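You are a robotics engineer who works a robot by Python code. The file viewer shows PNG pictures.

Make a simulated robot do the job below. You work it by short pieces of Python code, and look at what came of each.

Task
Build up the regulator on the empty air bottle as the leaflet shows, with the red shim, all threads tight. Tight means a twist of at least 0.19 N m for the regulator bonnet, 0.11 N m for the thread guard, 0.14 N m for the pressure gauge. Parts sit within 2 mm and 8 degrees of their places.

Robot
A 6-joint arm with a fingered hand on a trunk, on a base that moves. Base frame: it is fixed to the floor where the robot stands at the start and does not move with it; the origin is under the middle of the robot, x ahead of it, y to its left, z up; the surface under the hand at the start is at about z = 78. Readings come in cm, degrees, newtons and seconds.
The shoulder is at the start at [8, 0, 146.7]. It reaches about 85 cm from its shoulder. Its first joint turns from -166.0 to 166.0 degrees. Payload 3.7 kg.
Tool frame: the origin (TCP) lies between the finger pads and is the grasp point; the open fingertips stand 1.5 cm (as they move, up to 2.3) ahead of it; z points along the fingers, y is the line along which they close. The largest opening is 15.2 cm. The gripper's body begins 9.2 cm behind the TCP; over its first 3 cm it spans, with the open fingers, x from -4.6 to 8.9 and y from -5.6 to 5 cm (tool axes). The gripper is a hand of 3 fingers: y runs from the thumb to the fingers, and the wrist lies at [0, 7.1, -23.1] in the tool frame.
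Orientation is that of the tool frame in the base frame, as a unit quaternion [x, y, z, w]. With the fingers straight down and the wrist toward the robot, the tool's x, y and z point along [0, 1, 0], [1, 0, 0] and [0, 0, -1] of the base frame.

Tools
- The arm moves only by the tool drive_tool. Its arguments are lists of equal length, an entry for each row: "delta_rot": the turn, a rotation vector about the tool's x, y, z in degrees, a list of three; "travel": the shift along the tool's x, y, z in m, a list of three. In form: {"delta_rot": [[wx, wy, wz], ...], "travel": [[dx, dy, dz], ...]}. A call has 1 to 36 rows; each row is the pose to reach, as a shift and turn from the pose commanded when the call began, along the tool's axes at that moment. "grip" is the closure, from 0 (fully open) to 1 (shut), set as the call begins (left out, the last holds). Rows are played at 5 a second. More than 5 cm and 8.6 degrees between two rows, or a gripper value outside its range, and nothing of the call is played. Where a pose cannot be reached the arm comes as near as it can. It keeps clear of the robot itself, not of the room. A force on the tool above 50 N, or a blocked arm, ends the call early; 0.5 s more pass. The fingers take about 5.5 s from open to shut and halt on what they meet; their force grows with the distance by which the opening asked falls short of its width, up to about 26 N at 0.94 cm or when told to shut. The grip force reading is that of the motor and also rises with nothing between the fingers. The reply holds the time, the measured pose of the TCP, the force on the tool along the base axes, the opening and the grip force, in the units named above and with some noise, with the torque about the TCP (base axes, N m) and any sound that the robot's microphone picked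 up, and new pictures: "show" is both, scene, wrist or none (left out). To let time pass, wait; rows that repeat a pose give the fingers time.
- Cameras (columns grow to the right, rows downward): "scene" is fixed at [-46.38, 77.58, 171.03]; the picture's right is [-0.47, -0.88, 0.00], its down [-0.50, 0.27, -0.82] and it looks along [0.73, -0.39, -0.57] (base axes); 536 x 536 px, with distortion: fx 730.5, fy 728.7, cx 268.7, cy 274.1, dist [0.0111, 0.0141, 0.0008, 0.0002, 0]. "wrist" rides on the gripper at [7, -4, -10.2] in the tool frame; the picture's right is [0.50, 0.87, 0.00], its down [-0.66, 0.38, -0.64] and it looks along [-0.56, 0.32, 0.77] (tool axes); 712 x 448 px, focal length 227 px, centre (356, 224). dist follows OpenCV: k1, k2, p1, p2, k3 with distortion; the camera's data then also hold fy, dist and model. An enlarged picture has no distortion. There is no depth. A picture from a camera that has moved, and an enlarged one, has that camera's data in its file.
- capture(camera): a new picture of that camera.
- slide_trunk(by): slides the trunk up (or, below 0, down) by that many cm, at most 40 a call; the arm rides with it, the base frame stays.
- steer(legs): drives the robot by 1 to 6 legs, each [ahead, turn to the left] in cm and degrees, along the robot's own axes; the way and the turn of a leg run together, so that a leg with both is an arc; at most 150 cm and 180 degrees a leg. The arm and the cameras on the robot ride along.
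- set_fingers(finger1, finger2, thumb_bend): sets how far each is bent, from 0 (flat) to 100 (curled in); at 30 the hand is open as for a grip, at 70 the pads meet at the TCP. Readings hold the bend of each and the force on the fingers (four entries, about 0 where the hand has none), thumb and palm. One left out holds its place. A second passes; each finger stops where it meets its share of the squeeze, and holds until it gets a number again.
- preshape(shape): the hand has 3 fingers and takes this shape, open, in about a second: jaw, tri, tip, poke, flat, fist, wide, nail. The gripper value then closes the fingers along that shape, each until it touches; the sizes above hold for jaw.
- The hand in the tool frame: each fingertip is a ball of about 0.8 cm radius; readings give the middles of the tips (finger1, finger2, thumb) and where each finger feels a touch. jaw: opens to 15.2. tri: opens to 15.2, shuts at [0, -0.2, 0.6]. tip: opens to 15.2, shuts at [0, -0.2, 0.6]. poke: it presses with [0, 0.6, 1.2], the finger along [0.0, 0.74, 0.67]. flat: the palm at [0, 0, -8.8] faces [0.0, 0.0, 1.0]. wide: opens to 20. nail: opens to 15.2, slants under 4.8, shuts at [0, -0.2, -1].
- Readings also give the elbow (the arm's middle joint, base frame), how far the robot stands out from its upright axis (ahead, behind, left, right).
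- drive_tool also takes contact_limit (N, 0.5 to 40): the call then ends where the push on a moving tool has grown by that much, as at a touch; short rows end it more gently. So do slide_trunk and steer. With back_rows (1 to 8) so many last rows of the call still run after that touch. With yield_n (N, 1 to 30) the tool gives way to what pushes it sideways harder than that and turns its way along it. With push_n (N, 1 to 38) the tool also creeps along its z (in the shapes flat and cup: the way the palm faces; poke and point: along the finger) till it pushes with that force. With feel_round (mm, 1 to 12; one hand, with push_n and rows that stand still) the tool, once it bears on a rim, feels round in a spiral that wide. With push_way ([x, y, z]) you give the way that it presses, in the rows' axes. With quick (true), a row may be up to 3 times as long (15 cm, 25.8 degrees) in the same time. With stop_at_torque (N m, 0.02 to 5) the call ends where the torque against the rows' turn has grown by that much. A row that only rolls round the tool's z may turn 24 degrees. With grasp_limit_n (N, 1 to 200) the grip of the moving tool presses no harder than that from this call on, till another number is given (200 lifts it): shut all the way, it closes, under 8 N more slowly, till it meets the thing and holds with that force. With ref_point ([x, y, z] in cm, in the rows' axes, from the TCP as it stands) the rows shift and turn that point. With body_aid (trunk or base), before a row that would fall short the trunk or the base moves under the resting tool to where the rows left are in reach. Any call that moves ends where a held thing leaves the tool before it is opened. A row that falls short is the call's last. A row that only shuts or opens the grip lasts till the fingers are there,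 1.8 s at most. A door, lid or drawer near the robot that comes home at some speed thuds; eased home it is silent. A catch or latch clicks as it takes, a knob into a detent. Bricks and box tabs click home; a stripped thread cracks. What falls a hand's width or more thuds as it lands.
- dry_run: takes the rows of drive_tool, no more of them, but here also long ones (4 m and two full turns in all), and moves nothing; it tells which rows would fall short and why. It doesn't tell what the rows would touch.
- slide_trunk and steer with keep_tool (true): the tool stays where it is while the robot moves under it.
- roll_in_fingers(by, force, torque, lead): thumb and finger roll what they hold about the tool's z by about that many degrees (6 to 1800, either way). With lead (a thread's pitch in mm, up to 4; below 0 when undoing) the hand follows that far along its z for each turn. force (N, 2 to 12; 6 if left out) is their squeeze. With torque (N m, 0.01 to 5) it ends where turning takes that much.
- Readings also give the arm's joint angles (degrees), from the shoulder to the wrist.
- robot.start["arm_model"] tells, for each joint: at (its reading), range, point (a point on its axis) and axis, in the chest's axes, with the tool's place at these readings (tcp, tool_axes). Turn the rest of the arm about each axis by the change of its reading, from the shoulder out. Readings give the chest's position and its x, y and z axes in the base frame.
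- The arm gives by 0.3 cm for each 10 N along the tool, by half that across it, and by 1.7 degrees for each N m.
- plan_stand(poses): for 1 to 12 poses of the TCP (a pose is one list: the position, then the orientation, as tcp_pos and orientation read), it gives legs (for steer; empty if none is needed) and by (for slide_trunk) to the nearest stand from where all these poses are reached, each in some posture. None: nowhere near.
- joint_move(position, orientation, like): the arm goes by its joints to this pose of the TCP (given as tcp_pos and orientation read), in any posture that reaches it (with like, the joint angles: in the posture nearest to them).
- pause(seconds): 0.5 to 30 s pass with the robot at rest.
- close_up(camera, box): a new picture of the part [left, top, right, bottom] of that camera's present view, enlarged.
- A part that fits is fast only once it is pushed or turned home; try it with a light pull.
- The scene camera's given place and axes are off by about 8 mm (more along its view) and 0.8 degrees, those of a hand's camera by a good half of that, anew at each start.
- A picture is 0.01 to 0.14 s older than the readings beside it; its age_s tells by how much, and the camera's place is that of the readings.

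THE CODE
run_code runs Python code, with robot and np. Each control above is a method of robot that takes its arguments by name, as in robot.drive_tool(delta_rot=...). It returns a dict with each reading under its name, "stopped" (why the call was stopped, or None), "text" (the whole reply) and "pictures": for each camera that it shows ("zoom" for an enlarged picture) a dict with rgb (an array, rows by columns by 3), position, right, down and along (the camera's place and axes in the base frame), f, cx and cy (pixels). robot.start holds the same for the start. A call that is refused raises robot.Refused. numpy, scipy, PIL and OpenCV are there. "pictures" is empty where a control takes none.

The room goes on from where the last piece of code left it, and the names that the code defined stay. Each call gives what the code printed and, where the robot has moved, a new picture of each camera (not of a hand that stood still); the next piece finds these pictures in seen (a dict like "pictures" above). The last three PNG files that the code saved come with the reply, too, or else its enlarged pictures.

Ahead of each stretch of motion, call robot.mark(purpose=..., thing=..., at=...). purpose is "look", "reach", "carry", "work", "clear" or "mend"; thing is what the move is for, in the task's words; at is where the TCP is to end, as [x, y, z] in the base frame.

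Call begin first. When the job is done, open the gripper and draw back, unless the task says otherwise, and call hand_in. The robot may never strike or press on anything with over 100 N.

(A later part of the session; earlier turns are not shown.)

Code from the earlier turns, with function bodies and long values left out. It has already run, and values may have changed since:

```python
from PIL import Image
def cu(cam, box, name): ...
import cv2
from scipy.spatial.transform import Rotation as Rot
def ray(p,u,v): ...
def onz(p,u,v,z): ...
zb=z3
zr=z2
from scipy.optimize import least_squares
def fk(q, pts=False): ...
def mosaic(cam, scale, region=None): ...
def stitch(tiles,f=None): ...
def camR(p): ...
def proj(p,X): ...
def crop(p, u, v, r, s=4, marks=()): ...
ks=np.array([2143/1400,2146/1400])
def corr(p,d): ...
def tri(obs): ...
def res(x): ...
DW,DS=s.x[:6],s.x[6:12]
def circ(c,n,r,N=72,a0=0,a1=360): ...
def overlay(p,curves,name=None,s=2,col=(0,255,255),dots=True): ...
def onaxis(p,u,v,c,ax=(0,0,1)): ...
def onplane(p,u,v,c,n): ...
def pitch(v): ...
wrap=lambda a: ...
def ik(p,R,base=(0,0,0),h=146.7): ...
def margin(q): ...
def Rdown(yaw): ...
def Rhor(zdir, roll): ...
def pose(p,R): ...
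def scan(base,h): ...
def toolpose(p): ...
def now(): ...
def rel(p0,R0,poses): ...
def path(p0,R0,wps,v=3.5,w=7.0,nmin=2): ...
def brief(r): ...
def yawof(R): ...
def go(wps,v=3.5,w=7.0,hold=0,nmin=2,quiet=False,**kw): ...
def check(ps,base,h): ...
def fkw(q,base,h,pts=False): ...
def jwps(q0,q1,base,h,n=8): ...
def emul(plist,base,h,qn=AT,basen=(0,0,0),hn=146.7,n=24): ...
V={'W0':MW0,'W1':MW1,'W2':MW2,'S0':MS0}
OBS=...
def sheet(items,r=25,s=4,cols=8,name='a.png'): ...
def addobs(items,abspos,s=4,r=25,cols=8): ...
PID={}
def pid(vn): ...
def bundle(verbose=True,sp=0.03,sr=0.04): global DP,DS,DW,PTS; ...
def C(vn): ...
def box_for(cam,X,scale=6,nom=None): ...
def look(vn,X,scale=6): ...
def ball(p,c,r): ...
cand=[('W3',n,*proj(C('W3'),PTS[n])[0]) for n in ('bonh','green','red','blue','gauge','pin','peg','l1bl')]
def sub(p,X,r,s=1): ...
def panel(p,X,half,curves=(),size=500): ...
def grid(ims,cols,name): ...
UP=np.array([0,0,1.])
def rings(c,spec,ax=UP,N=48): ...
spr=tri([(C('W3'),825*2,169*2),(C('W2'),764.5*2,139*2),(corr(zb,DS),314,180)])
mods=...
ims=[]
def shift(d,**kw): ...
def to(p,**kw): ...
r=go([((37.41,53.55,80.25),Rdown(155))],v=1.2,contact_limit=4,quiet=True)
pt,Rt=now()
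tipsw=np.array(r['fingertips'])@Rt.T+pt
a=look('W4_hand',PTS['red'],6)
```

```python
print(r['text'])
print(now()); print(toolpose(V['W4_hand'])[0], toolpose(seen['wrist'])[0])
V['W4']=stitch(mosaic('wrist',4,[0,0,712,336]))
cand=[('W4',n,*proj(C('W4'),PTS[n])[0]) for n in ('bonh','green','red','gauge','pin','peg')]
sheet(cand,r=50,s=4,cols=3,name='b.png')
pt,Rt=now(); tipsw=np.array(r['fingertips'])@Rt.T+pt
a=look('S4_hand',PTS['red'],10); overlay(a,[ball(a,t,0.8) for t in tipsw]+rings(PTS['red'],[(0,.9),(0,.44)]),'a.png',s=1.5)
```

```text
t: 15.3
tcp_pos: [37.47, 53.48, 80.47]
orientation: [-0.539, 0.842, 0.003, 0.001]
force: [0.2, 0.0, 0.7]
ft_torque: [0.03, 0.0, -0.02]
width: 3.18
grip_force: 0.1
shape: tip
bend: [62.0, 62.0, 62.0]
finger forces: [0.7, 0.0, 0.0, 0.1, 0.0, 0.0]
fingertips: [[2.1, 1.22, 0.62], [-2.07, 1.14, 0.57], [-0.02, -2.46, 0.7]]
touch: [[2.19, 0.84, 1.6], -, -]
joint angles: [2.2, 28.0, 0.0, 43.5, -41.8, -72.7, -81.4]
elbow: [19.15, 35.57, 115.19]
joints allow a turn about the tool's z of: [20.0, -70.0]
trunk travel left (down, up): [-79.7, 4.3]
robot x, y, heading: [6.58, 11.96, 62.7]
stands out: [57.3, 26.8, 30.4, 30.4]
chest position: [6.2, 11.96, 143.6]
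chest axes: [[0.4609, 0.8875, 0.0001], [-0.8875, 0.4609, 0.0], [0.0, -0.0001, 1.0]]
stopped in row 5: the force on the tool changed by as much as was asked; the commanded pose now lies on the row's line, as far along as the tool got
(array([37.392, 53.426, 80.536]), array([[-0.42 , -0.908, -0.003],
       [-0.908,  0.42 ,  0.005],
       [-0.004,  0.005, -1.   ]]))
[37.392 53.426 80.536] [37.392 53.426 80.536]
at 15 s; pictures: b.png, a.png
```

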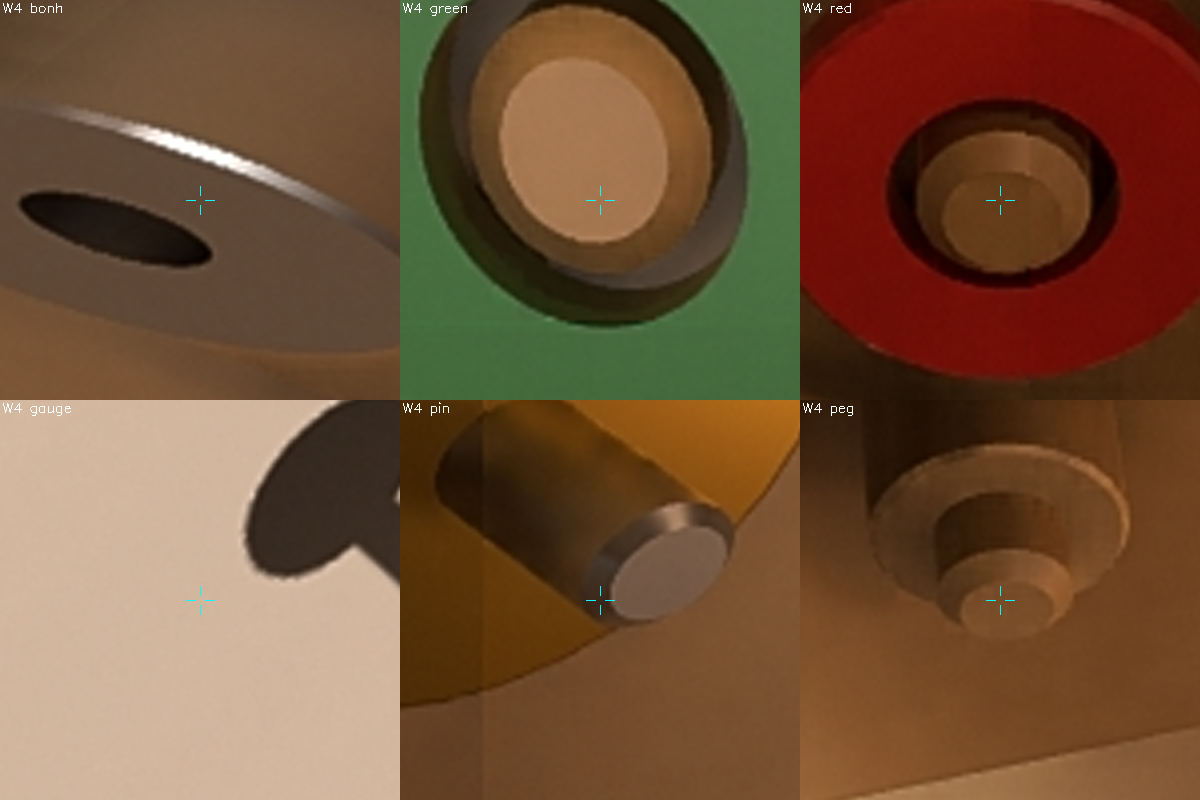

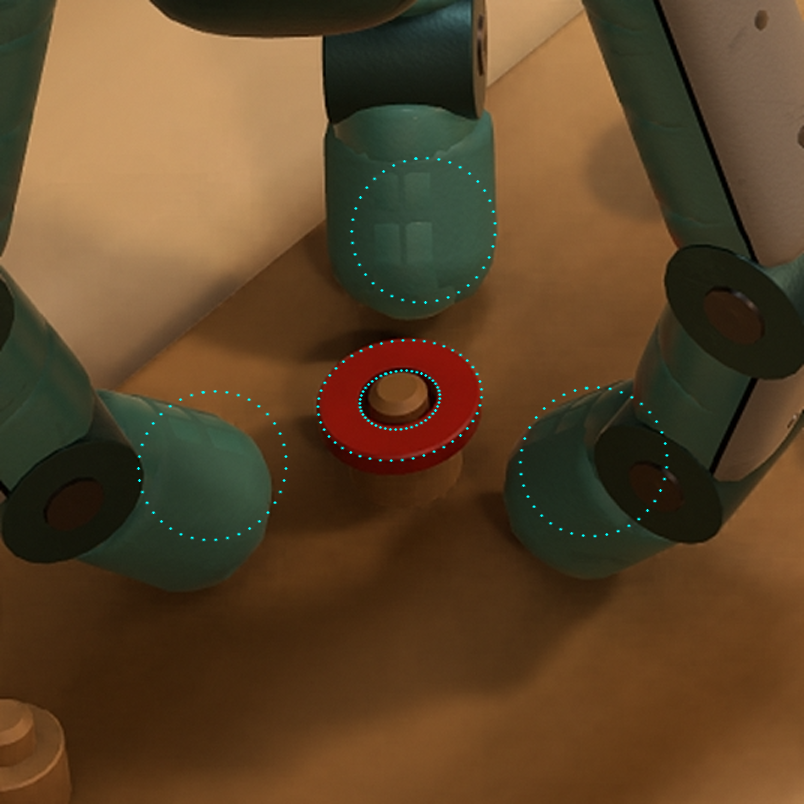

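```python
addobs(cand,[(116,230),(584,146),(1003,194),(324,485),(669,573),(1007,611)],r=50,cols=3)
def truetool(vn):
    c=C(vn); R=camR(c)@Rot.from_rotvec(np.radians(DW[3:])).as_matrix().T
    q=dict(position=c['position']-R@DW[:3],right=R[:,0],down=R[:,1],along=R[:,2]); return toolpose(q)
bundle(sp=0.1,sr=0.15)
for vn in ('W0','W1','W2','W3','W4'):
    p,R=truetool(vn); print(vn,p,toolpose(V[vn])[0],R[:,2],toolpose(V[vn])[1][:,2])
pt,Rt=truetool('W4'); print(Rt.T@(PTS['red']-pt))
```

```text
cost 14.559077942493662 
DW [ 0.177  0.171  0.053 -0.044 -0.415 -0.077] +- [0.075 0.19  0.221 0.118 0.127 0.132] 
DS [ 0.032  0.18   0.314 -0.28   0.504 -0.45 ] +- [0.31  0.312 0.315 0.114 0.132 0.106]
W0 [-0.005  0.01  -0.002  0.034 -0.025 -0.067]
W1 [-0.004  0.018  0.014 -0.203 -0.076  0.161]
W2 [-0.005 -0.014 -0.044 -0.044  0.089 -0.037]
W3 [ 0.027 -0.005 -0.086  0.055 -0.043 -0.066]
W4 [ 0.006  0.01   0.142  0.126 -0.01   0.01 ]
blue [30.705 53.912 78.818] [('W2', -0.1, 0.1), ('S0', 0.1, 0.0)]
bonh [57.503 60.953 82.815] [('W2', 0.2, 0.1), ('S0', -0.2, -0.0), ('W3', -0.1, 0.0), ('W4', -0.0, -0.1)]
gauge [30.863 44.938 81.742] [('W2', -0.1, -0.3), ('S0', 0.2, 0.2), ('W3', -0.2, 0.2), ('W4', 0.1, -0.1)]
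green [39.927 48.011 79.82 ] [('W2', 0.3, -0.4), ('S0', 0.2, 0.3), ('W3', -0.1, -0.1), ('W4', 0.0, 0.3)]
l1bl [57.43  43.925 79.041] [('W1', -0.0, 0.1), ('S0', 0.0, 0.1)]
l1br [74.021  7.288 78.957] [('W0', 0.0, -0.1), ('S0', 0.1, -0.0), ('W1', -0.1, 0.0)]
l1mid [73.748 18.221 86.707] [('W0', 0.0, 0.0), ('S0', 0.1, 0.1)]
l2br [ 96.028 -33.876  78.79 ] [('W0', -0.3, -0.1), ('S0', -0.3, -0.1), ('W1', -0.1, 0.0)]
ms1 [ 69.612 -46.214  79.229] [('W0', 0.0, 0.3), ('S0', -0.1, 0.3)]
ms2 [ 88.688 -37.433  79.188] [('W0', 0.1, 0.0), ('S0', 0.0, -0.1), ('W1', 0.0, -0.1)]
peg [34.881 58.913 79.848] [('W2', -0.5, 1.0), ('S0', 0.1, -0.4), ('W3', -0.0, -0.3), ('W4', 0.2, -0.1)]
pin [28.556 49.711 80.627] [('W2', -0.0, 0.0), ('S0', -0.5, -0.1), ('W3', 0.4, -0.2), ('W4', -0.2, 0.0)]
plug [ 61.146 -24.302  79.196] [('W0', 0.2, -0.1), ('S0', 0.8, -0.1), ('W1', 0.0, 0.2)]
red [37.402 53.468 79.692] [('W2', 0.1, -0.1), ('S0', 0.1, 0.1), ('W3', 0.0, 0.2), ('W4', -0.1, -0.1)]
redbtn [ 57.378 -13.292  82.247] [('W0', 0.0, -0.2), ('S0', -0.1, -0.3), ('W1', 0.0, -0.2)]
ycap [51.    -0.003 79.584] [('W0', -0.2, 0.2), ('S0', -0.4, 0.1), ('W1', 0.0, -0.0)]
W0 [56.088  4.107 98.784] [56.097  4.113 98.781] [-0.001  0.    -1.   ] [ 0.  0. -1.]
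W1 [ 49.783  -8.39  110.463] [ 49.732  -8.425 110.434] [ 0.001  0.003 -1.   ] [-0.    -0.001 -1.   ]
W2 [ 36.762  52.53  110.372] [ 36.763  52.564 110.341] [-0.002 -0.001 -1.   ] [-0.001 -0.002 -1.   ]
W3 [37.376 53.501 83.465] [37.386 53.571 83.409] [ 0.002 -0.006 -1.   ] [ 0.    -0.005 -1.   ]
W4 [37.381 53.503 80.416] [37.392 53.426 80.536] [-0.002  0.003 -1.   ] [-0.003  0.005 -1.   ]
[ 0.024 -0.037  0.724]
at 15 s; pictures: none, as the robot has not moved
```

```python
def still(n=1): return dict(delta_rot=[[0,0,0]]*n,travel=[[0,0,0]]*n)
def show(r,keys=('stopped','t','force','ft_torque','width','grip_force','finger forces','fingertips','touch')):
    for l in r['text'].split('\n'):
        if not any(l.startswith(k) for k in ('orientation','shape','elbow','trunk travel','robot x','stands out','chest')): print(l)
r=robot.drive_tool(**still(1),grip=1,grasp_limit_n=9); show(r)
a=look('S5_hand',PTS['red'],10); overlay(a,[],'a.png',s=1.5)
a=look('W5_hand',PTS['red'],6); overlay(a,[],'b.png',s=1.5)
print(now())
```

```text
t: 16.5
tcp_pos: [37.48, 53.41, 80.22]
force: [0.2, 0.0, 0.5]
mean force: [-0.08, 0.19, 1.06]
ft_torque: [-0.01, 0.02, 0.03]
width: 1.5
grip_force: 9.5
bend: [68.0, 67.0, 66.0]
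finger forces: [6.9, 8.6, 0.0, 0.1, 5.7, 0.1]
fingertips: [[1.27, 0.67, 0.48], [-1.26, 0.69, 0.65], [0.06, -1.19, 0.46]]
touch: [[0.66, 0.48, 0.45], [-0.75, 0.3, 0.61], [-0.13, -0.97, 0.51]]
joint angles: [2.2, 28.0, 0.0, 43.3, -41.9, -72.6, -81.2]
joints allow a turn about the tool's z of: [20.0, -70.0]
(array([37.363, 53.474, 80.436]), array([[-0.419, -0.908, -0.005],
       [-0.908,  0.419,  0.005],
       [-0.003,  0.007, -1.   ]]))
at 17 s; pictures: scene, wrist, a.png, b.png
```

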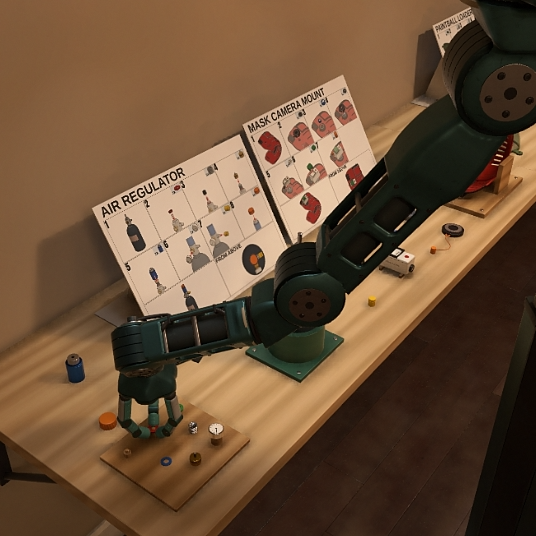

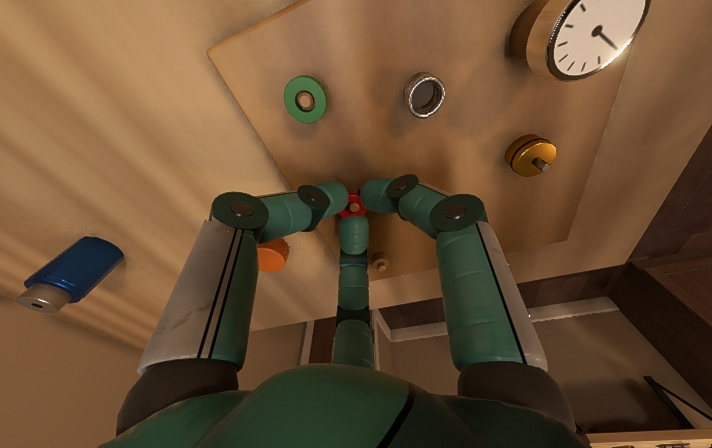

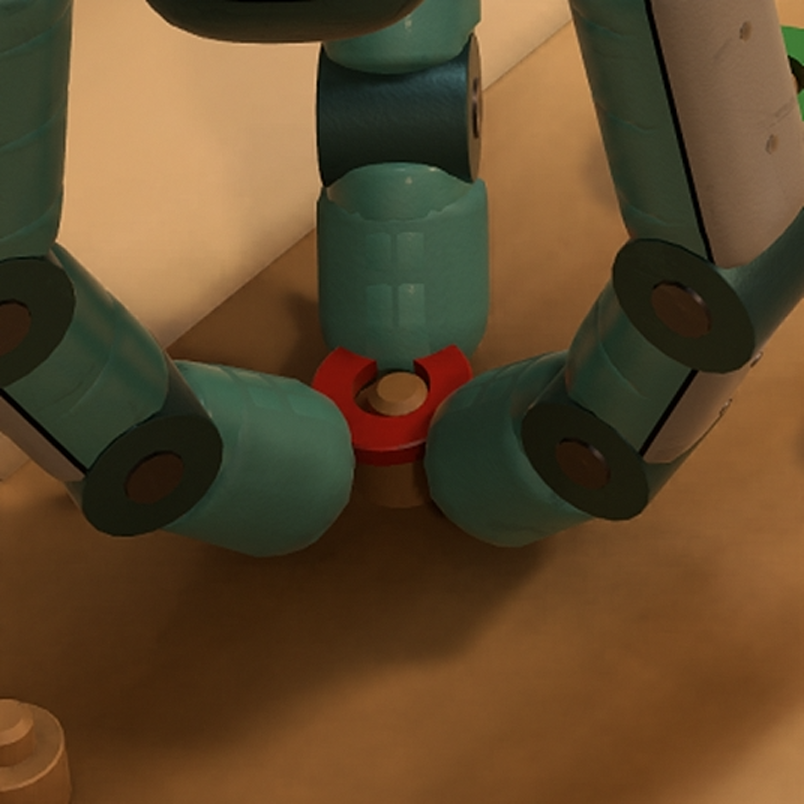

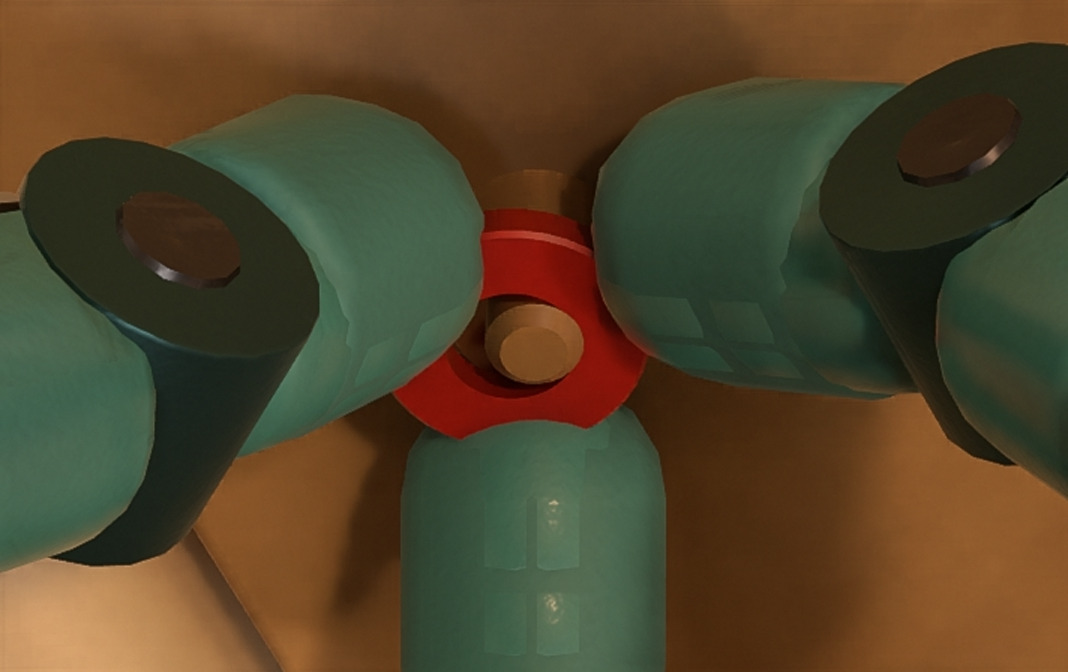

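```python
r=robot.drive_tool(**still(2),grip=1,grasp_limit_n=3); show(r)
a=look('S5_hand',PTS['red'],10); overlay(a,[],'a.png',s=1.5)
a=look('W5_hand',PTS['red'],6); overlay(a,[],'b.png',s=1.5)
print(now())
```

```text
t: 17.4
tcp_pos: [37.47, 53.39, 80.27]
force: [-1.1, -0.1, 1.3]
mean force: [-1.0, -1.1, 0.56]
ft_torque: [-0.02, 0.0, -0.04]
width: 1.43
grip_force: 3.9
bend: [67.0, 66.0, 66.0]
finger forces: [3.3, 5.1, 0.0, 0.0, 3.4, 0.0]
fingertips: [[1.27, 0.75, 0.67], [-1.26, 0.76, 0.6], [0.05, -1.53, 0.58]]
touch: [[0.61, 0.6, 0.65], [-0.82, 0.53, 0.66], [-0.25, -0.91, 0.61]]
joint angles: [2.2, 28.0, 0.0, 43.4, -41.9, -72.6, -81.2]
joints allow a turn about the tool's z of: [20.0, -70.0]
(array([37.361, 53.453, 80.493]), array([[-0.419, -0.908, -0.004],
       [-0.908,  0.419,  0.006],
       [-0.004,  0.006, -1.   ]]))
at 17 s; pictures: scene, wrist, a.png, b.png
```

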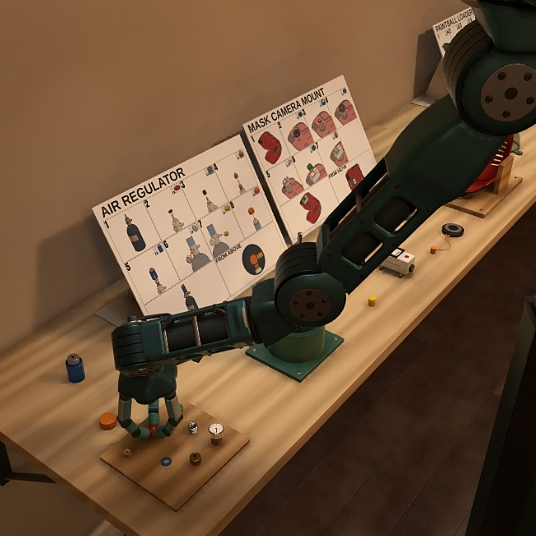

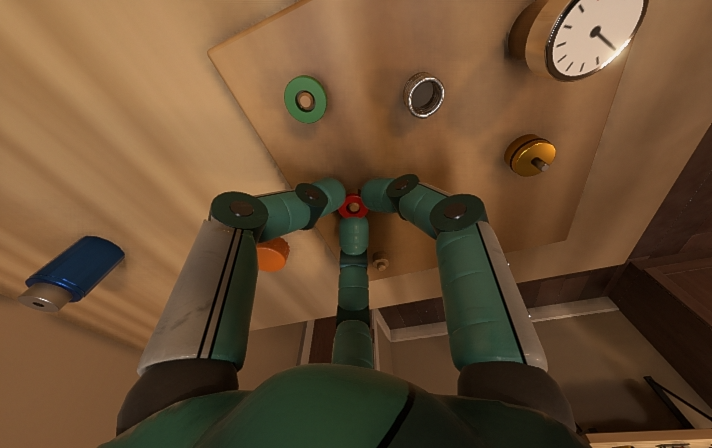

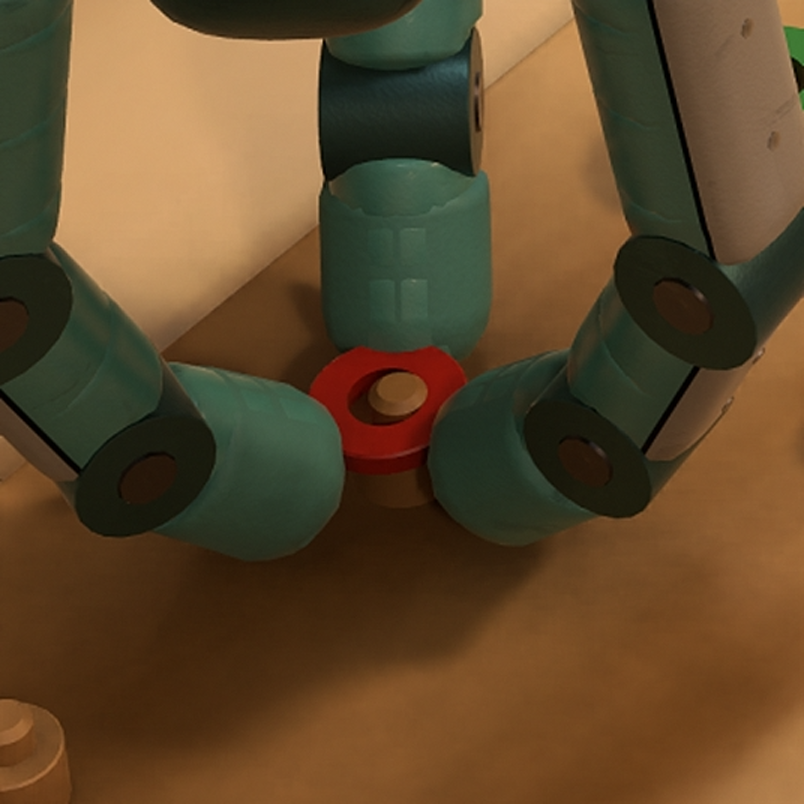

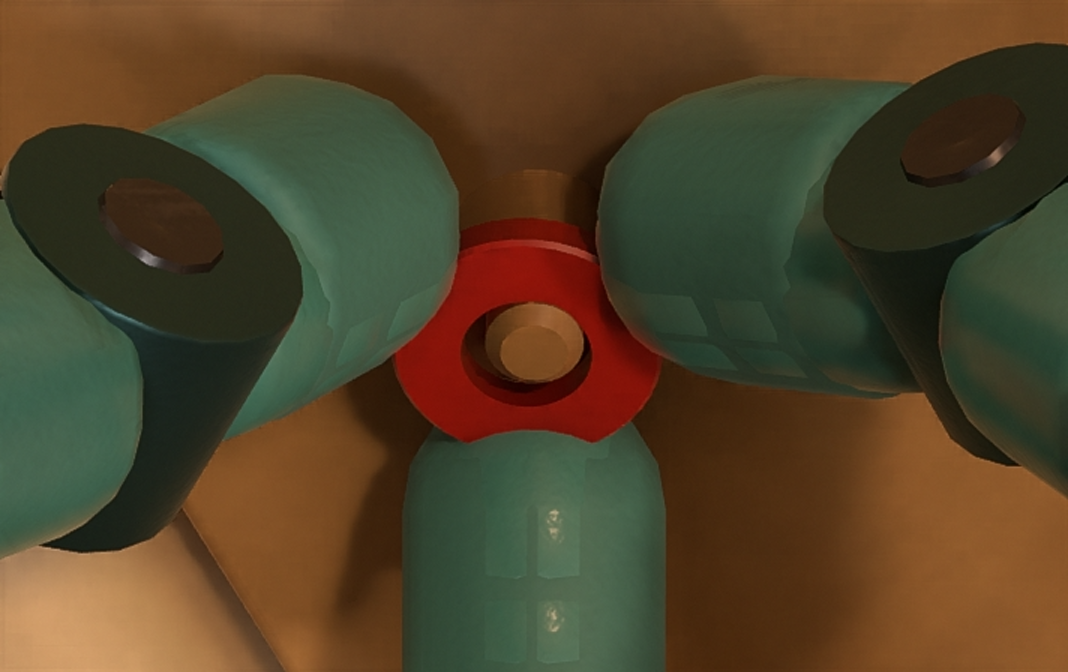

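```python
Sc=C('S0'); so={o[1]:o[2:] for o in OBS if o[0]=='S0'}
m=(onz(Sc,*so['s1'],78.9)+onz(Sc,*so['s3'],78.9))/2; print(m)
V['S0_reg']=zr; print(onaxis(C('S0_reg'),266,70,m[:2]))
BA=(6.25,12.0,62.55)
def vet(wps,base,h,step=2,**kw):
    p0,R0=now(); ps=path(p0,R0,wps,**kw); check(ps[::step]+ps[-1:],base,h); print(len(ps),robot.dry_run(**rel(p0,R0,ps))['text'])
wps=[((37.4,53.5,84),Rdown(155)),((41,45,100),Rdown(160)),((45,31,107.2),Rdown(156)),((46.5,21,107),Rdown(150))]
vet(wps,BA,143.6)
```

```text
[46.327 21.134 78.9  ]
[ 46.338  21.153 104.068]
[37.4 53.5 81.7] (array([  2.,  26.,   0.,  49., -41., -76., -84.]), np.float64(39.0))
[37.6 53.1 87.3] (array([  3.,  23.,   0.,  68., -40., -87., -95.]), np.float64(28.1))
[39.  50.1 93.8] (array([   6.,   19.,    0.,   88.,  -39.,  -96., -110.]), np.float64(19.1))
[40.7 45.8 99.2] (array([  12.,   17.,    0.,  103.,  -38., -102., -124.]), np.float64(13.2))
[ 42.4  40.8 103.4] (array([  19.,   17.,    0.,  114.,  -37., -107., -134.]), np.float64(8.1))
[ 44.2  34.5 106.6] (array([  29.,   17.,    0.,  122.,  -35., -111., -145.]), np.float64(4.5))
[ 45.6  28.  107.2] (array([  40.,   16.,    0.,  126.,  -31., -110., -151.]), np.float64(5.1))
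[ 46.4  22.2 107.1] (array([  50.,   15.,    0.,  127.,  -27., -108., -155.]), np.float64(6.8))
[ 46.5  21.  107. ] (array([  52.,   15.,    0.,  127.,  -26., -108., -156.]), np.float64(7.2))
16 every row is in reach
fingertips at the last pose, as now bent (base frame): [[45.0, 20.2, 106.4], [46.3, 22.5, 106.4], [47.6, 20.2, 106.4]]
at 17 s; pictures: scene, wrist
```

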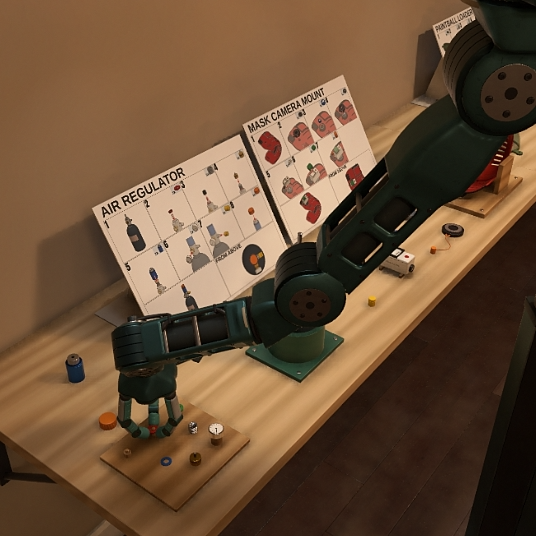

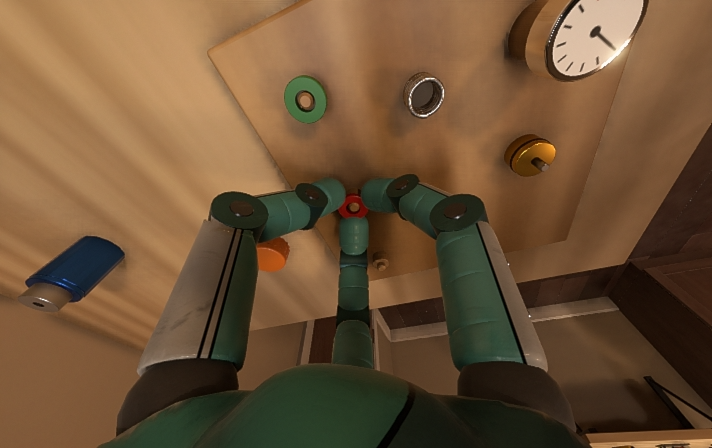

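```python
robot.mark(purpose='carry',thing='red shim',at=[46.35,21.15,102.6])
r=shift([0,0,2],v=0.8,quiet=True)
print(r['finger forces'])
if r['stopped'] is None and min(r['finger forces'][0],r['finger forces'][1],r['finger forces'][4])>1:
    r=go([((38,52,89),Rdown(156)),((41,45,100),Rdown(160)),((44.3,34,106.6),Rdown(157)),((45.9,27,107.2),Rdown(153))],quiet=True); show(r)
V['W6']=stitch(mosaic('wrist',4,[0,0,712,336]))
Image.fromarray(V['W6']['rgb']).resize((1424,672)).save('a.png')
pt,Rt=now()
a=look('S6_hand',pt,10); b=look('W6_hand',pt-UP*.6,6); grid([panel(a,pt-UP*.6,2.5),panel(b,pt-UP*.6,2)],2,'b.png')
```

```text
{'stopped': None, 't': 18.9, 'tcp_pos': [37.42, 53.51, 82.32], 'force': [0.1, 0.2, 0.3], 'ft_torque': [-0.01, 0.0, 0.0], 'width': 1.39, 'grip_force': 3.1, 'joint angles': [2.1, 25.7, 0.0, 52.1, -40.7, -77.5, -85.5]}
now [37.289 53.536 82.434] err [-0.072  0.083 -0.058] rot err [-0.046 -0.135 -0.099]
[2.0, 3.5, 0.0, 0.0, 2.6, 0.0]
{'stopped': None, 't': 22.2, 'tcp_pos': [45.85, 26.74, 107.18], 'force': [0.2, 0.1, 0.2], 'ft_torque': [0.0, 0.01, 0.0], 'width': 1.56, 'grip_force': 2.8, 'joint angles': [42.1, 15.9, 0.0, 126.0, -30.4, -109.6, -151.2]}
now [ 45.822  26.9   107.226] err [-0.078 -0.1    0.026] rot err [-0.028  0.    -0.169]
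t: 22.2
tcp_pos: [45.85, 26.74, 107.18]
force: [0.2, 0.1, 0.2]
ft_torque: [0.0, 0.01, 0.0]
width: 1.56
grip_force: 2.8
bend: [67.0, 66.0, 66.0]
finger forces: [2.0, 3.8, 0.0, 0.0, 2.9, 0.0]
fingertips: [[1.27, 0.75, 0.67], [-1.31, 0.8, 0.61], [0.01, -1.46, 0.45]]
touch: [[0.63, 0.54, 0.7], [-0.82, 0.42, 0.6], [-0.11, -0.85, 0.46]]
joint angles: [42.1, 15.9, 0.0, 126.0, -30.4, -109.6, -151.2]
joints allow a turn about the tool's z of: [10.0, -30.0]
at 22 s; pictures: scene, wrist, a.png, b.png
```

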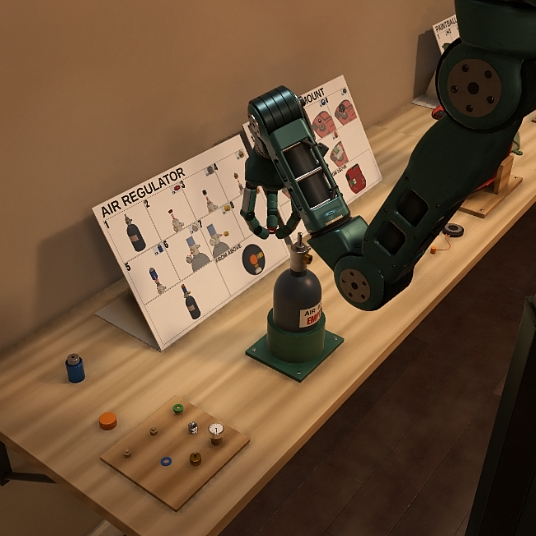

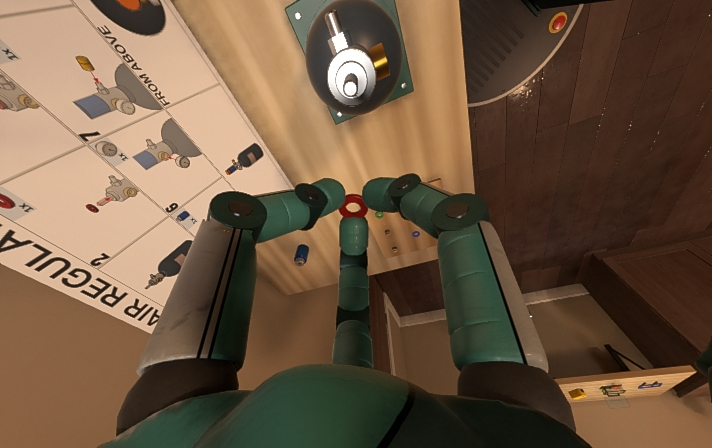

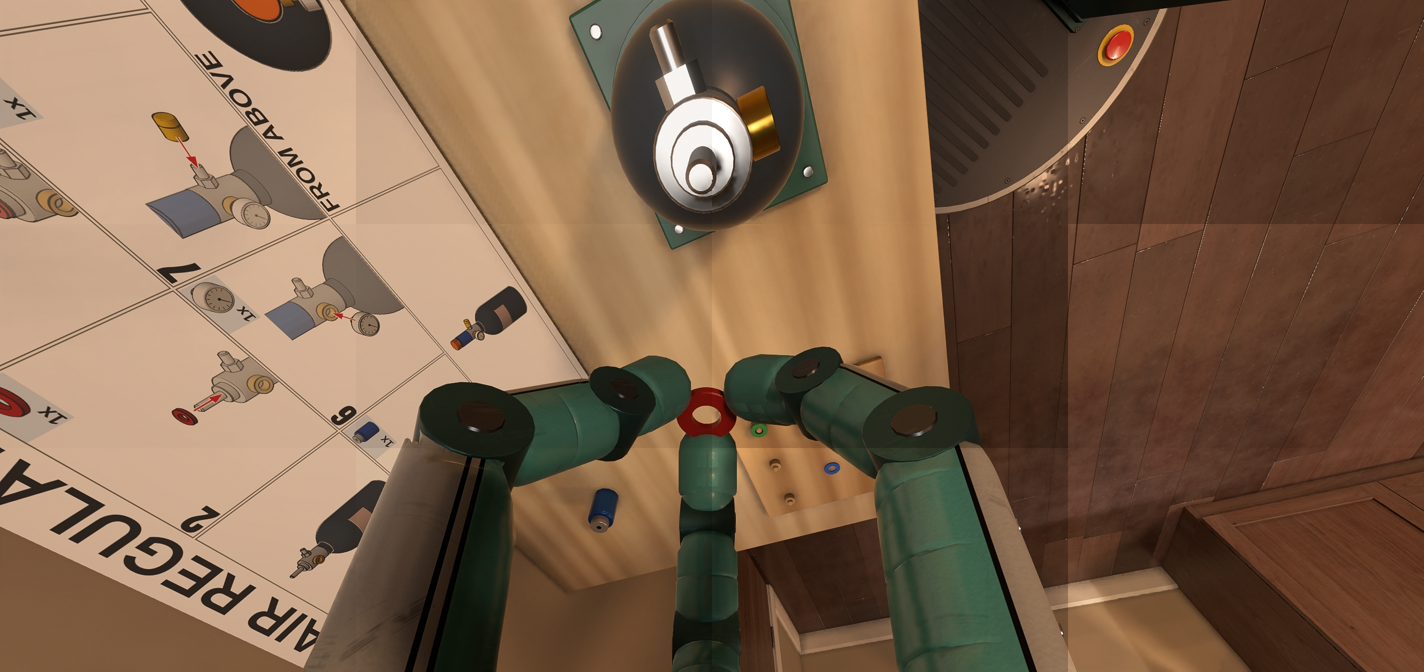

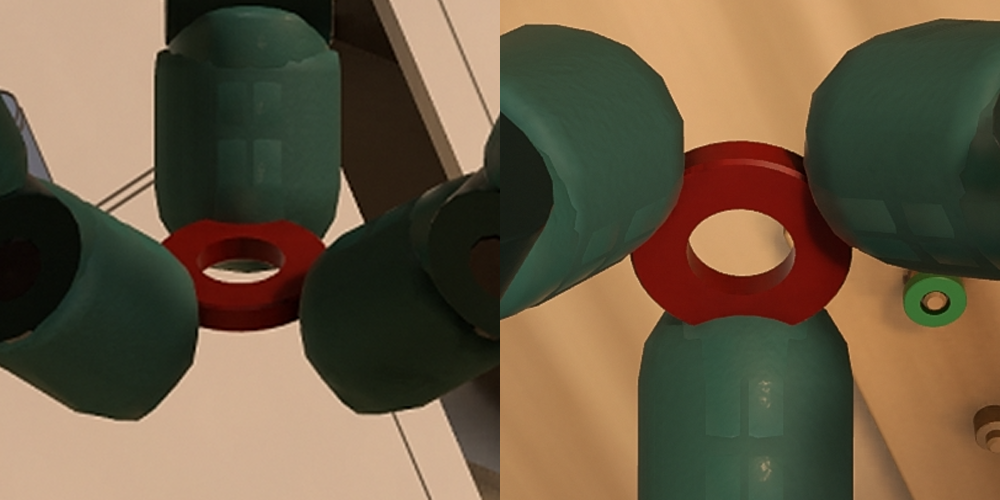

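```python
stem0=np.array([46.34,21.15,104.07])
look('S6_stem',stem0-UP*2,10); look('W6_stem',stem0-UP*2,4)
cand=[('W6',n,u*2,v*2) for n,(u,v) in dict(s1=(679,229),s2=(808,172),s4=(596,32),green=(759,430),blue=(832,468),bonh=(599,526),j67=(176,286),stem=(701,178)).items()]
cand+=[('S0','j67',486*ks[0]+29*ks[0],577*ks[1]),('S6_stem','stem',*proj(C('S6_stem'),stem0)[0]),('W1','j67',1485,1270),('W6','jb',438*2,168*2),('S0','jb',603*ks[0],773*ks[1]),('W1','jb',770*2,503*2),('W6','j5',444*2,353*2),('S0','j5',470*ks[0],735*ks[1])]
sheet(cand,r=40,s=4,cols=4)
```

```text
at 22 s; pictures: a.png
```

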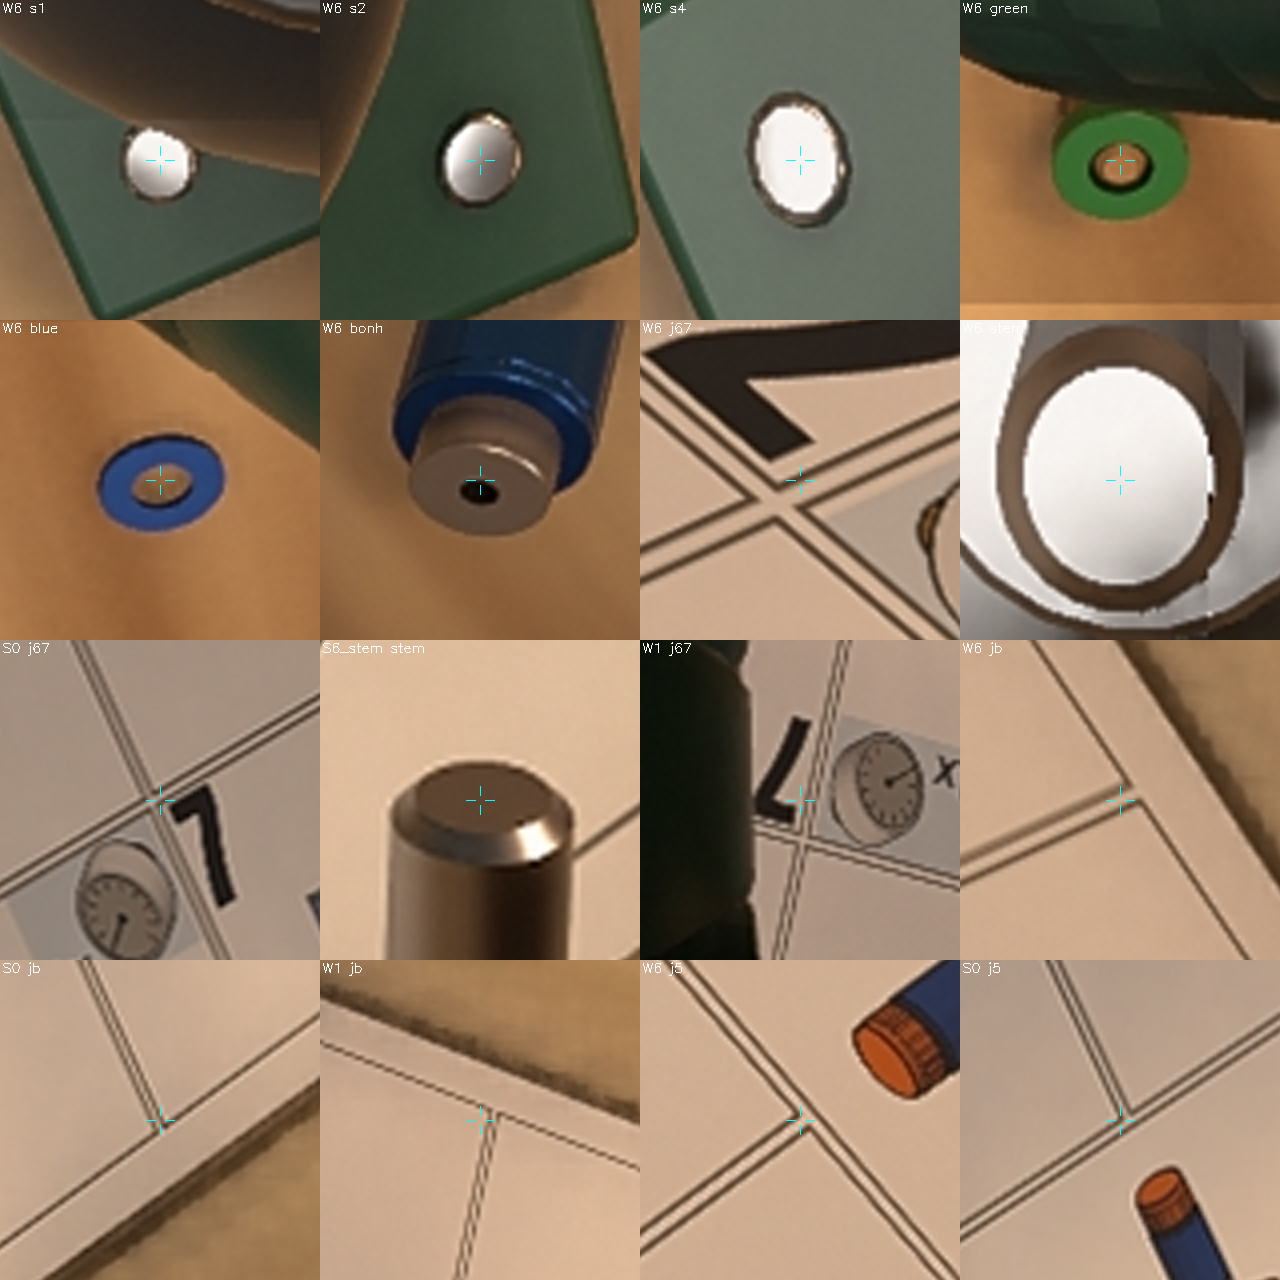

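```python
from scipy.ndimage import map_coordinates, gaussian_filter
for k_ in list(V):
    if k_[0]=='S': PID[k_]='S0'
addobs(cand,[(159,164),(479,160),(798,160),(1121,168),(161,485),(479,492),(777,503),(1117,475),(153,803),(482,794),(804,838),(1135,792),(161,1128),(493,1112),(810,1118),(1126,1121)],r=40,cols=4)
bundle(sp=0.07,sr=0.1)
def edges(p,Xc,k,pol=0,chan=None):
    uv=proj(p,Xc); t=np.gradient(uv,axis=0); t/=np.linalg.norm(t,axis=1)[:,None]; n=np.stack([t[:,1],-t[:,0]],1)
    s=np.arange(-k,k+.01,0.25); P=uv[:,None]+s[None,:,None]*n[:,None]
    l,tp=np.maximum(P.reshape(-1,2).min(0).astype(int)-6,0); rr,bb=P.reshape(-1,2).max(0).astype(int)+7
    im=gaussian_filter(p['rgb'][tp:bb,l:rr].astype(float),(.8,.8,0))
    val=np.stack([map_coordinates(im[...,c],[P[...,1]-.5-tp,P[...,0]-.5-l],order=3,mode='nearest') for c in range(3)],-1)
    g=np.linalg.norm(np.gradient(val,axis=1),axis=2); i=g[:,1:-1].argmax(1)+1
    return uv+s[i][:,None]*n,n,g[np.arange(len(i)),i]
def arc(p,c,ax,r,a0,a1,N=None):
    # angle 0 = side nearest the camera; + = right-handed about ax
    a=p['position']-c; a=a-ax*(a@ax); a/=np.linalg.norm(a); b=np.cross(ax,a)
    t=np.radians(np.linspace(a0,a1,N or max(5,int(abs(a1-a0)/6)))); return c+r*(np.outer(np.cos(t),a)+np.outer(np.sin(t),b))
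def fitrev(items,c,ax=UP,par=(),tilt=False,ks_=(6,3,2),name=None,half=1.6,fixz=False,size=500):
    # items: (picture, f(par)->(dz,r), a0,a1) arcs, or (picture, f(par)->(dz0,dz1,r), 'side', +-1) silhouettes
    ax=np.array(ax,float); e1=np.cross(ax,[0.3,0.9,0.1]); e1/=np.linalg.norm(e1); e2=np.cross(ax,e1); c0=np.array(c,float)
    x=np.r_[c0,0,0,par]; x0=x.copy()
    def axis(x): a=ax+x[3]*e1+x[4]*e2; return a/np.linalg.norm(a)
    def cur(x):
        out=[]; a=axis(x)
        for p,f,a0,a1 in items:
            g=f(x[5:]) if callable(f) else f
            if a0=='side':
                d=p['position']-x[:3]; d=np.linalg.norm(d-a*(d@a)); th=a1*np.degrees(np.arccos(g[2]/d))
                out.append(np.array([arc(p,x[:3]+a*z,a,g[2],th,th,1)[0] for z in np.linspace(g[0],g[1],10)]))
            else: out.append(arc(p,x[:3]+a*g[0],a,g[1],a0,a1))
        return out
    for k in ks_:
        E=[edges(it[0],X,k) for it,X in zip(items,cur(x))]
        def res(x):
            return np.concatenate([((proj(it[0],X)-e[0])*e[1]).sum(1) for it,X,e in zip(items,cur(x),E)]+[x[3:5]*(1 if tilt else 1e4),[(x[:3]-c0)@ax*(1e4 if fixz else .1)],(x-x0)*.1])
        s=least_squares(res,x,loss='cauchy',f_scale=.6); x=s.x
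    print('centre',x[:3],'axis',axis(x),'par',x[5:],'med res',np.median(np.abs(s.fun)).round(2))
    if name:
        ps=[]; [ps.append(it[0]) for it in items if not any(it[0] is q for q in ps)]
        grid([panel(p,x[:3],half,[X for it,X in zip(items,cur(x)) if it[0] is p],size) for p in ps],len(ps),name)
    return x[:3],axis(x),x[5:]
pt,Rt=truetool('W6')
a=look('S6_hand',pt,6); b=C('W6_hand')
c0=onz(b,*proj(b,toolpose(V['W6'])[0]-UP*.6)[0]+[-3,0],pt[2]-.6)
def shimitems(a,b): return [(a,lambda q:(0,q[0]),-70,70),(a,lambda q:(-q[2],q[0]),140,220),(a,lambda q:(-q[2],q[1]),-20,25),(b,lambda q:(0,q[0]),-70,70),(b,lambda q:(-q[2],q[0]),120,240),(b,lambda q:(-q[2],q[1]),-22,22),(b,lambda q:(0,q[1]),100,125),(b,lambda q:(0,q[1]),-125,-100)]
cs,axs,pr=fitrev(shimitems(a,b),c0,par=(.44,.9,.25),tilt=True,ks_=(7,5,3,2),name='a.png')
print('in tool',Rt.T@(cs-pt),Rt.T@axs)
s_=look('S6_stem6',PTS['stem']-UP*2,6); w_=C('W6_stem')
fitrev([(s_,lambda q:(0,q[0]),110,250),(s_,lambda q:(-.2,-1.5,q[1]),'side',1),(s_,lambda q:(-.2,-1.5,q[1]),'side',-1),(w_,lambda q:(0,q[0]),0,354)],PTS['stem'],par=(.29,.4),name='b.png',ks_=(3,2))
```

```text
cost 20.172670022930966 
DW [ 0.178  0.186  0.045 -0.093 -0.416 -0.056] +- [0.05  0.181 0.216 0.074 0.085 0.093] 
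DS [-0.024  0.262  0.288 -0.232  0.525 -0.433] +- [0.198 0.277 0.255 0.081 0.086 0.072]
W0 [-0.003  0.01  -0.011  0.035 -0.019 -0.044]
W1 [-0.01   0.025 -0.012 -0.152 -0.099  0.126]
W2 [ 0.002 -0.011 -0.036 -0.001  0.051 -0.047]
W3 [ 0.017 -0.007 -0.093  0.015 -0.041 -0.053]
W4 [-0.004  0.013  0.137  0.083 -0.006  0.021]
W6 [ 0.008 -0.02   0.042 -0.012  0.082  0.008]
blue [30.719 53.929 78.841] [('W2', -0.2, -0.1), ('S0', 0.1, 0.1), ('W6', 0.1, 0.2)]
bonh [57.506 60.957 82.854] [('W2', 0.2, 0.1), ('S0', -0.1, 0.2), ('W3', -0.1, 0.1), ('W4', -0.1, -0.1), ('W6', 0.0, 0.1)]
gauge [30.869 44.961 81.771] [('W2', -0.1, -0.4), ('S0', 0.1, 0.2), ('W3', -0.2, 0.2), ('W4', 0.2, -0.1)]
green [39.925 48.027 79.878] [('W2', 0.4, -0.3), ('S0', 0.3, 0.1), ('W3', -0.1, -0.1), ('W4', -0.0, 0.4), ('W6', 0.0, -0.5)]
j5 [65.625 36.606 86.548] [('W6', -0.1, 0.1), ('S0', 0.1, 0.2)]
j67 [73.756 29.19  94.168] [('W6', 0.1, -0.1), ('S0', -0.1, -0.3), ('W1', -0.0, 0.1)]
jb [65.77  25.59  79.031] [('W6', -0.0, 0.0), ('S0', -0.1, -0.1), ('W1', 0.1, -0.2)]
l1bl [57.461 43.921 79.065] [('W1', -0.1, 0.2), ('S0', 0.1, 0.1)]
l1br [74.045  7.265 79.003] [('W0', 0.0, -0.2), ('S0', 0.2, -0.0), ('W1', -0.2, 0.1)]
l1mid [73.779 18.202 86.743] [('W0', 0.1, 0.0), ('S0', 0.1, 0.2)]
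l2br [ 96.003 -33.883  78.891] [('W0', -0.4, -0.1), ('S0', -0.3, -0.1), ('W1', -0.1, 0.1)]
ms1 [ 69.614 -46.243  79.291] [('W0', 0.0, 0.3), ('S0', -0.1, 0.3)]
ms2 [ 88.671 -37.44   79.282] [('W0', 0.0, 0.0), ('S0', -0.1, -0.1), ('W1', 0.0, -0.1)]
peg [34.889 58.932 79.895] [('W2', -0.5, 1.2), ('S0', -0.0, -0.5), ('W3', 0.0, -0.3), ('W4', 0.2, -0.1)]
pin [28.563 49.735 80.664] [('W2', 0.0, 0.1), ('S0', -0.6, -0.1), ('W3', 0.4, -0.1), ('W4', -0.3, -0.0)]
plug [ 61.162 -24.324  79.241] [('W0', 0.3, -0.1), ('S0', 0.7, -0.1), ('W1', 0.1, 0.1)]
red [37.408 53.485 79.735] [('W2', 0.1, -0.0), ('S0', 0.1, 0.0), ('W3', 0.0, 0.2), ('W4', -0.1, -0.1)]
redbtn [ 57.395 -13.311  82.283] [('W0', 0.1, -0.2), ('S0', -0.1, -0.3), ('W1', 0.0, -0.2)]
s1 [48.365 29.009 79.028] [('S0', 0.1, 0.0), ('W6', -0.0, 0.0)]
s2 [38.938 24.644 79.019] [('S0', 0.0, 0.0), ('W6', -0.0, 0.0)]
s4 [53.542 17.754 79.052] [('W1', -0.0, 0.0), ('W6', 0.0, -0.0)]
stem [ 46.279  21.187 104.173] [('W6', -0.0, 0.0), ('S6_stem', 0.0, 0.0)]
ycap [51.022 -0.017 79.609] [('W0', -0.2, 0.2), ('S0', -0.4, 0.2), ('W1', -0.0, 0.0)]
centre [ 45.873  27.024 106.548] axis [ 0.014 -0.02   1.   ] par [0.443 0.872 0.323] med res 0.19
in tool [-0.135 -0.019  0.634] [ 0.013 -0.021 -1.   ]
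centre [ 46.272  21.198 104.156] axis [0. 0. 1.] par [0.303 0.39 ] med res 0.02
at 22 s; pictures: a.png, b.png
```

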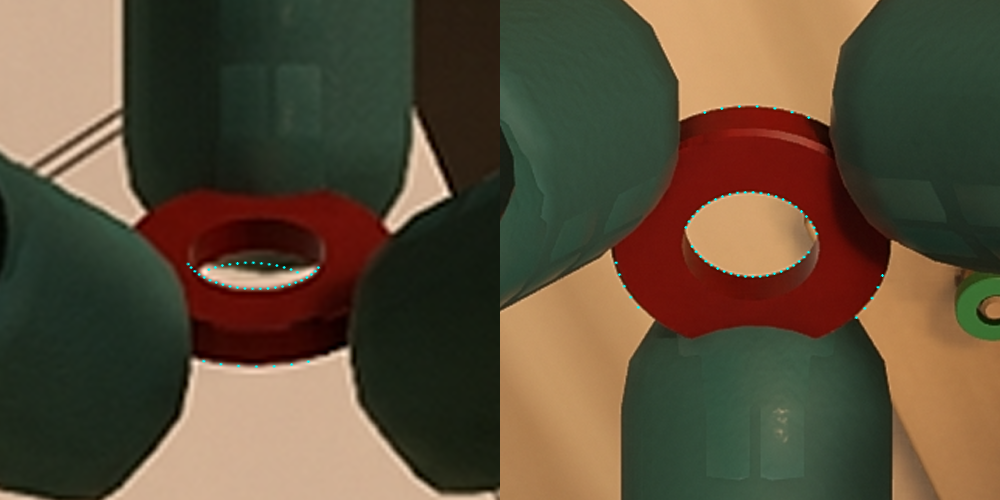

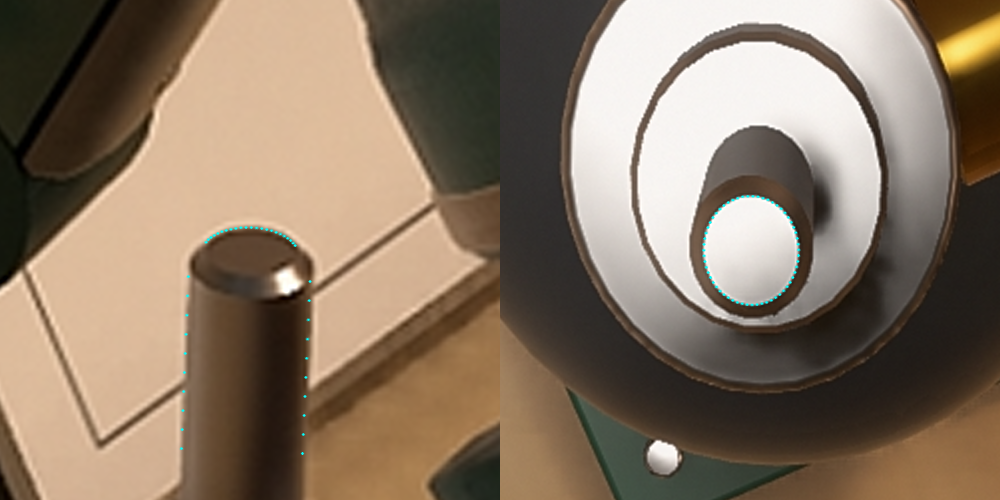

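```python
STEM=np.array([46.275,21.19,104.16])
d=STEM+[0,0,0.8]-cs; p0,R0=now()
r=go([(p0+[d[0],d[1],-0.4],R0),(p0+d,R0)],v=1.5,quiet=True)
def pnp(vn,names=('s1','s2','s4','j5','j67','jb','blue','green','bonh','l1bl','s3')):
    pass
a=look('S7',STEM+UP*.3,6); b=look('W7',STEM+UP*.3,6)
grid([panel(a,STEM+UP*.3,2.5,size=700),panel(b,STEM+UP*.3,2,size=700)],2,'b.png')
```

```text
{'stopped': None, 't': 24.1, 'tcp_pos': [46.2, 20.99, 105.57], 'force': [-0.3, 0.0, 0.7], 'ft_torque': [0.03, -0.02, 0.0], 'width': 1.55, 'grip_force': 3.2, 'joint angles': [52.7, 12.5, 0.0, 126.7, -23.7, -104.2, -156.3]}
now [ 46.285  21.016 105.748] err [ 0.06 -0.05  0.11] rot err [-0.13  -0.     0.052]
at 24 s; pictures: scene, wrist, b.png
```

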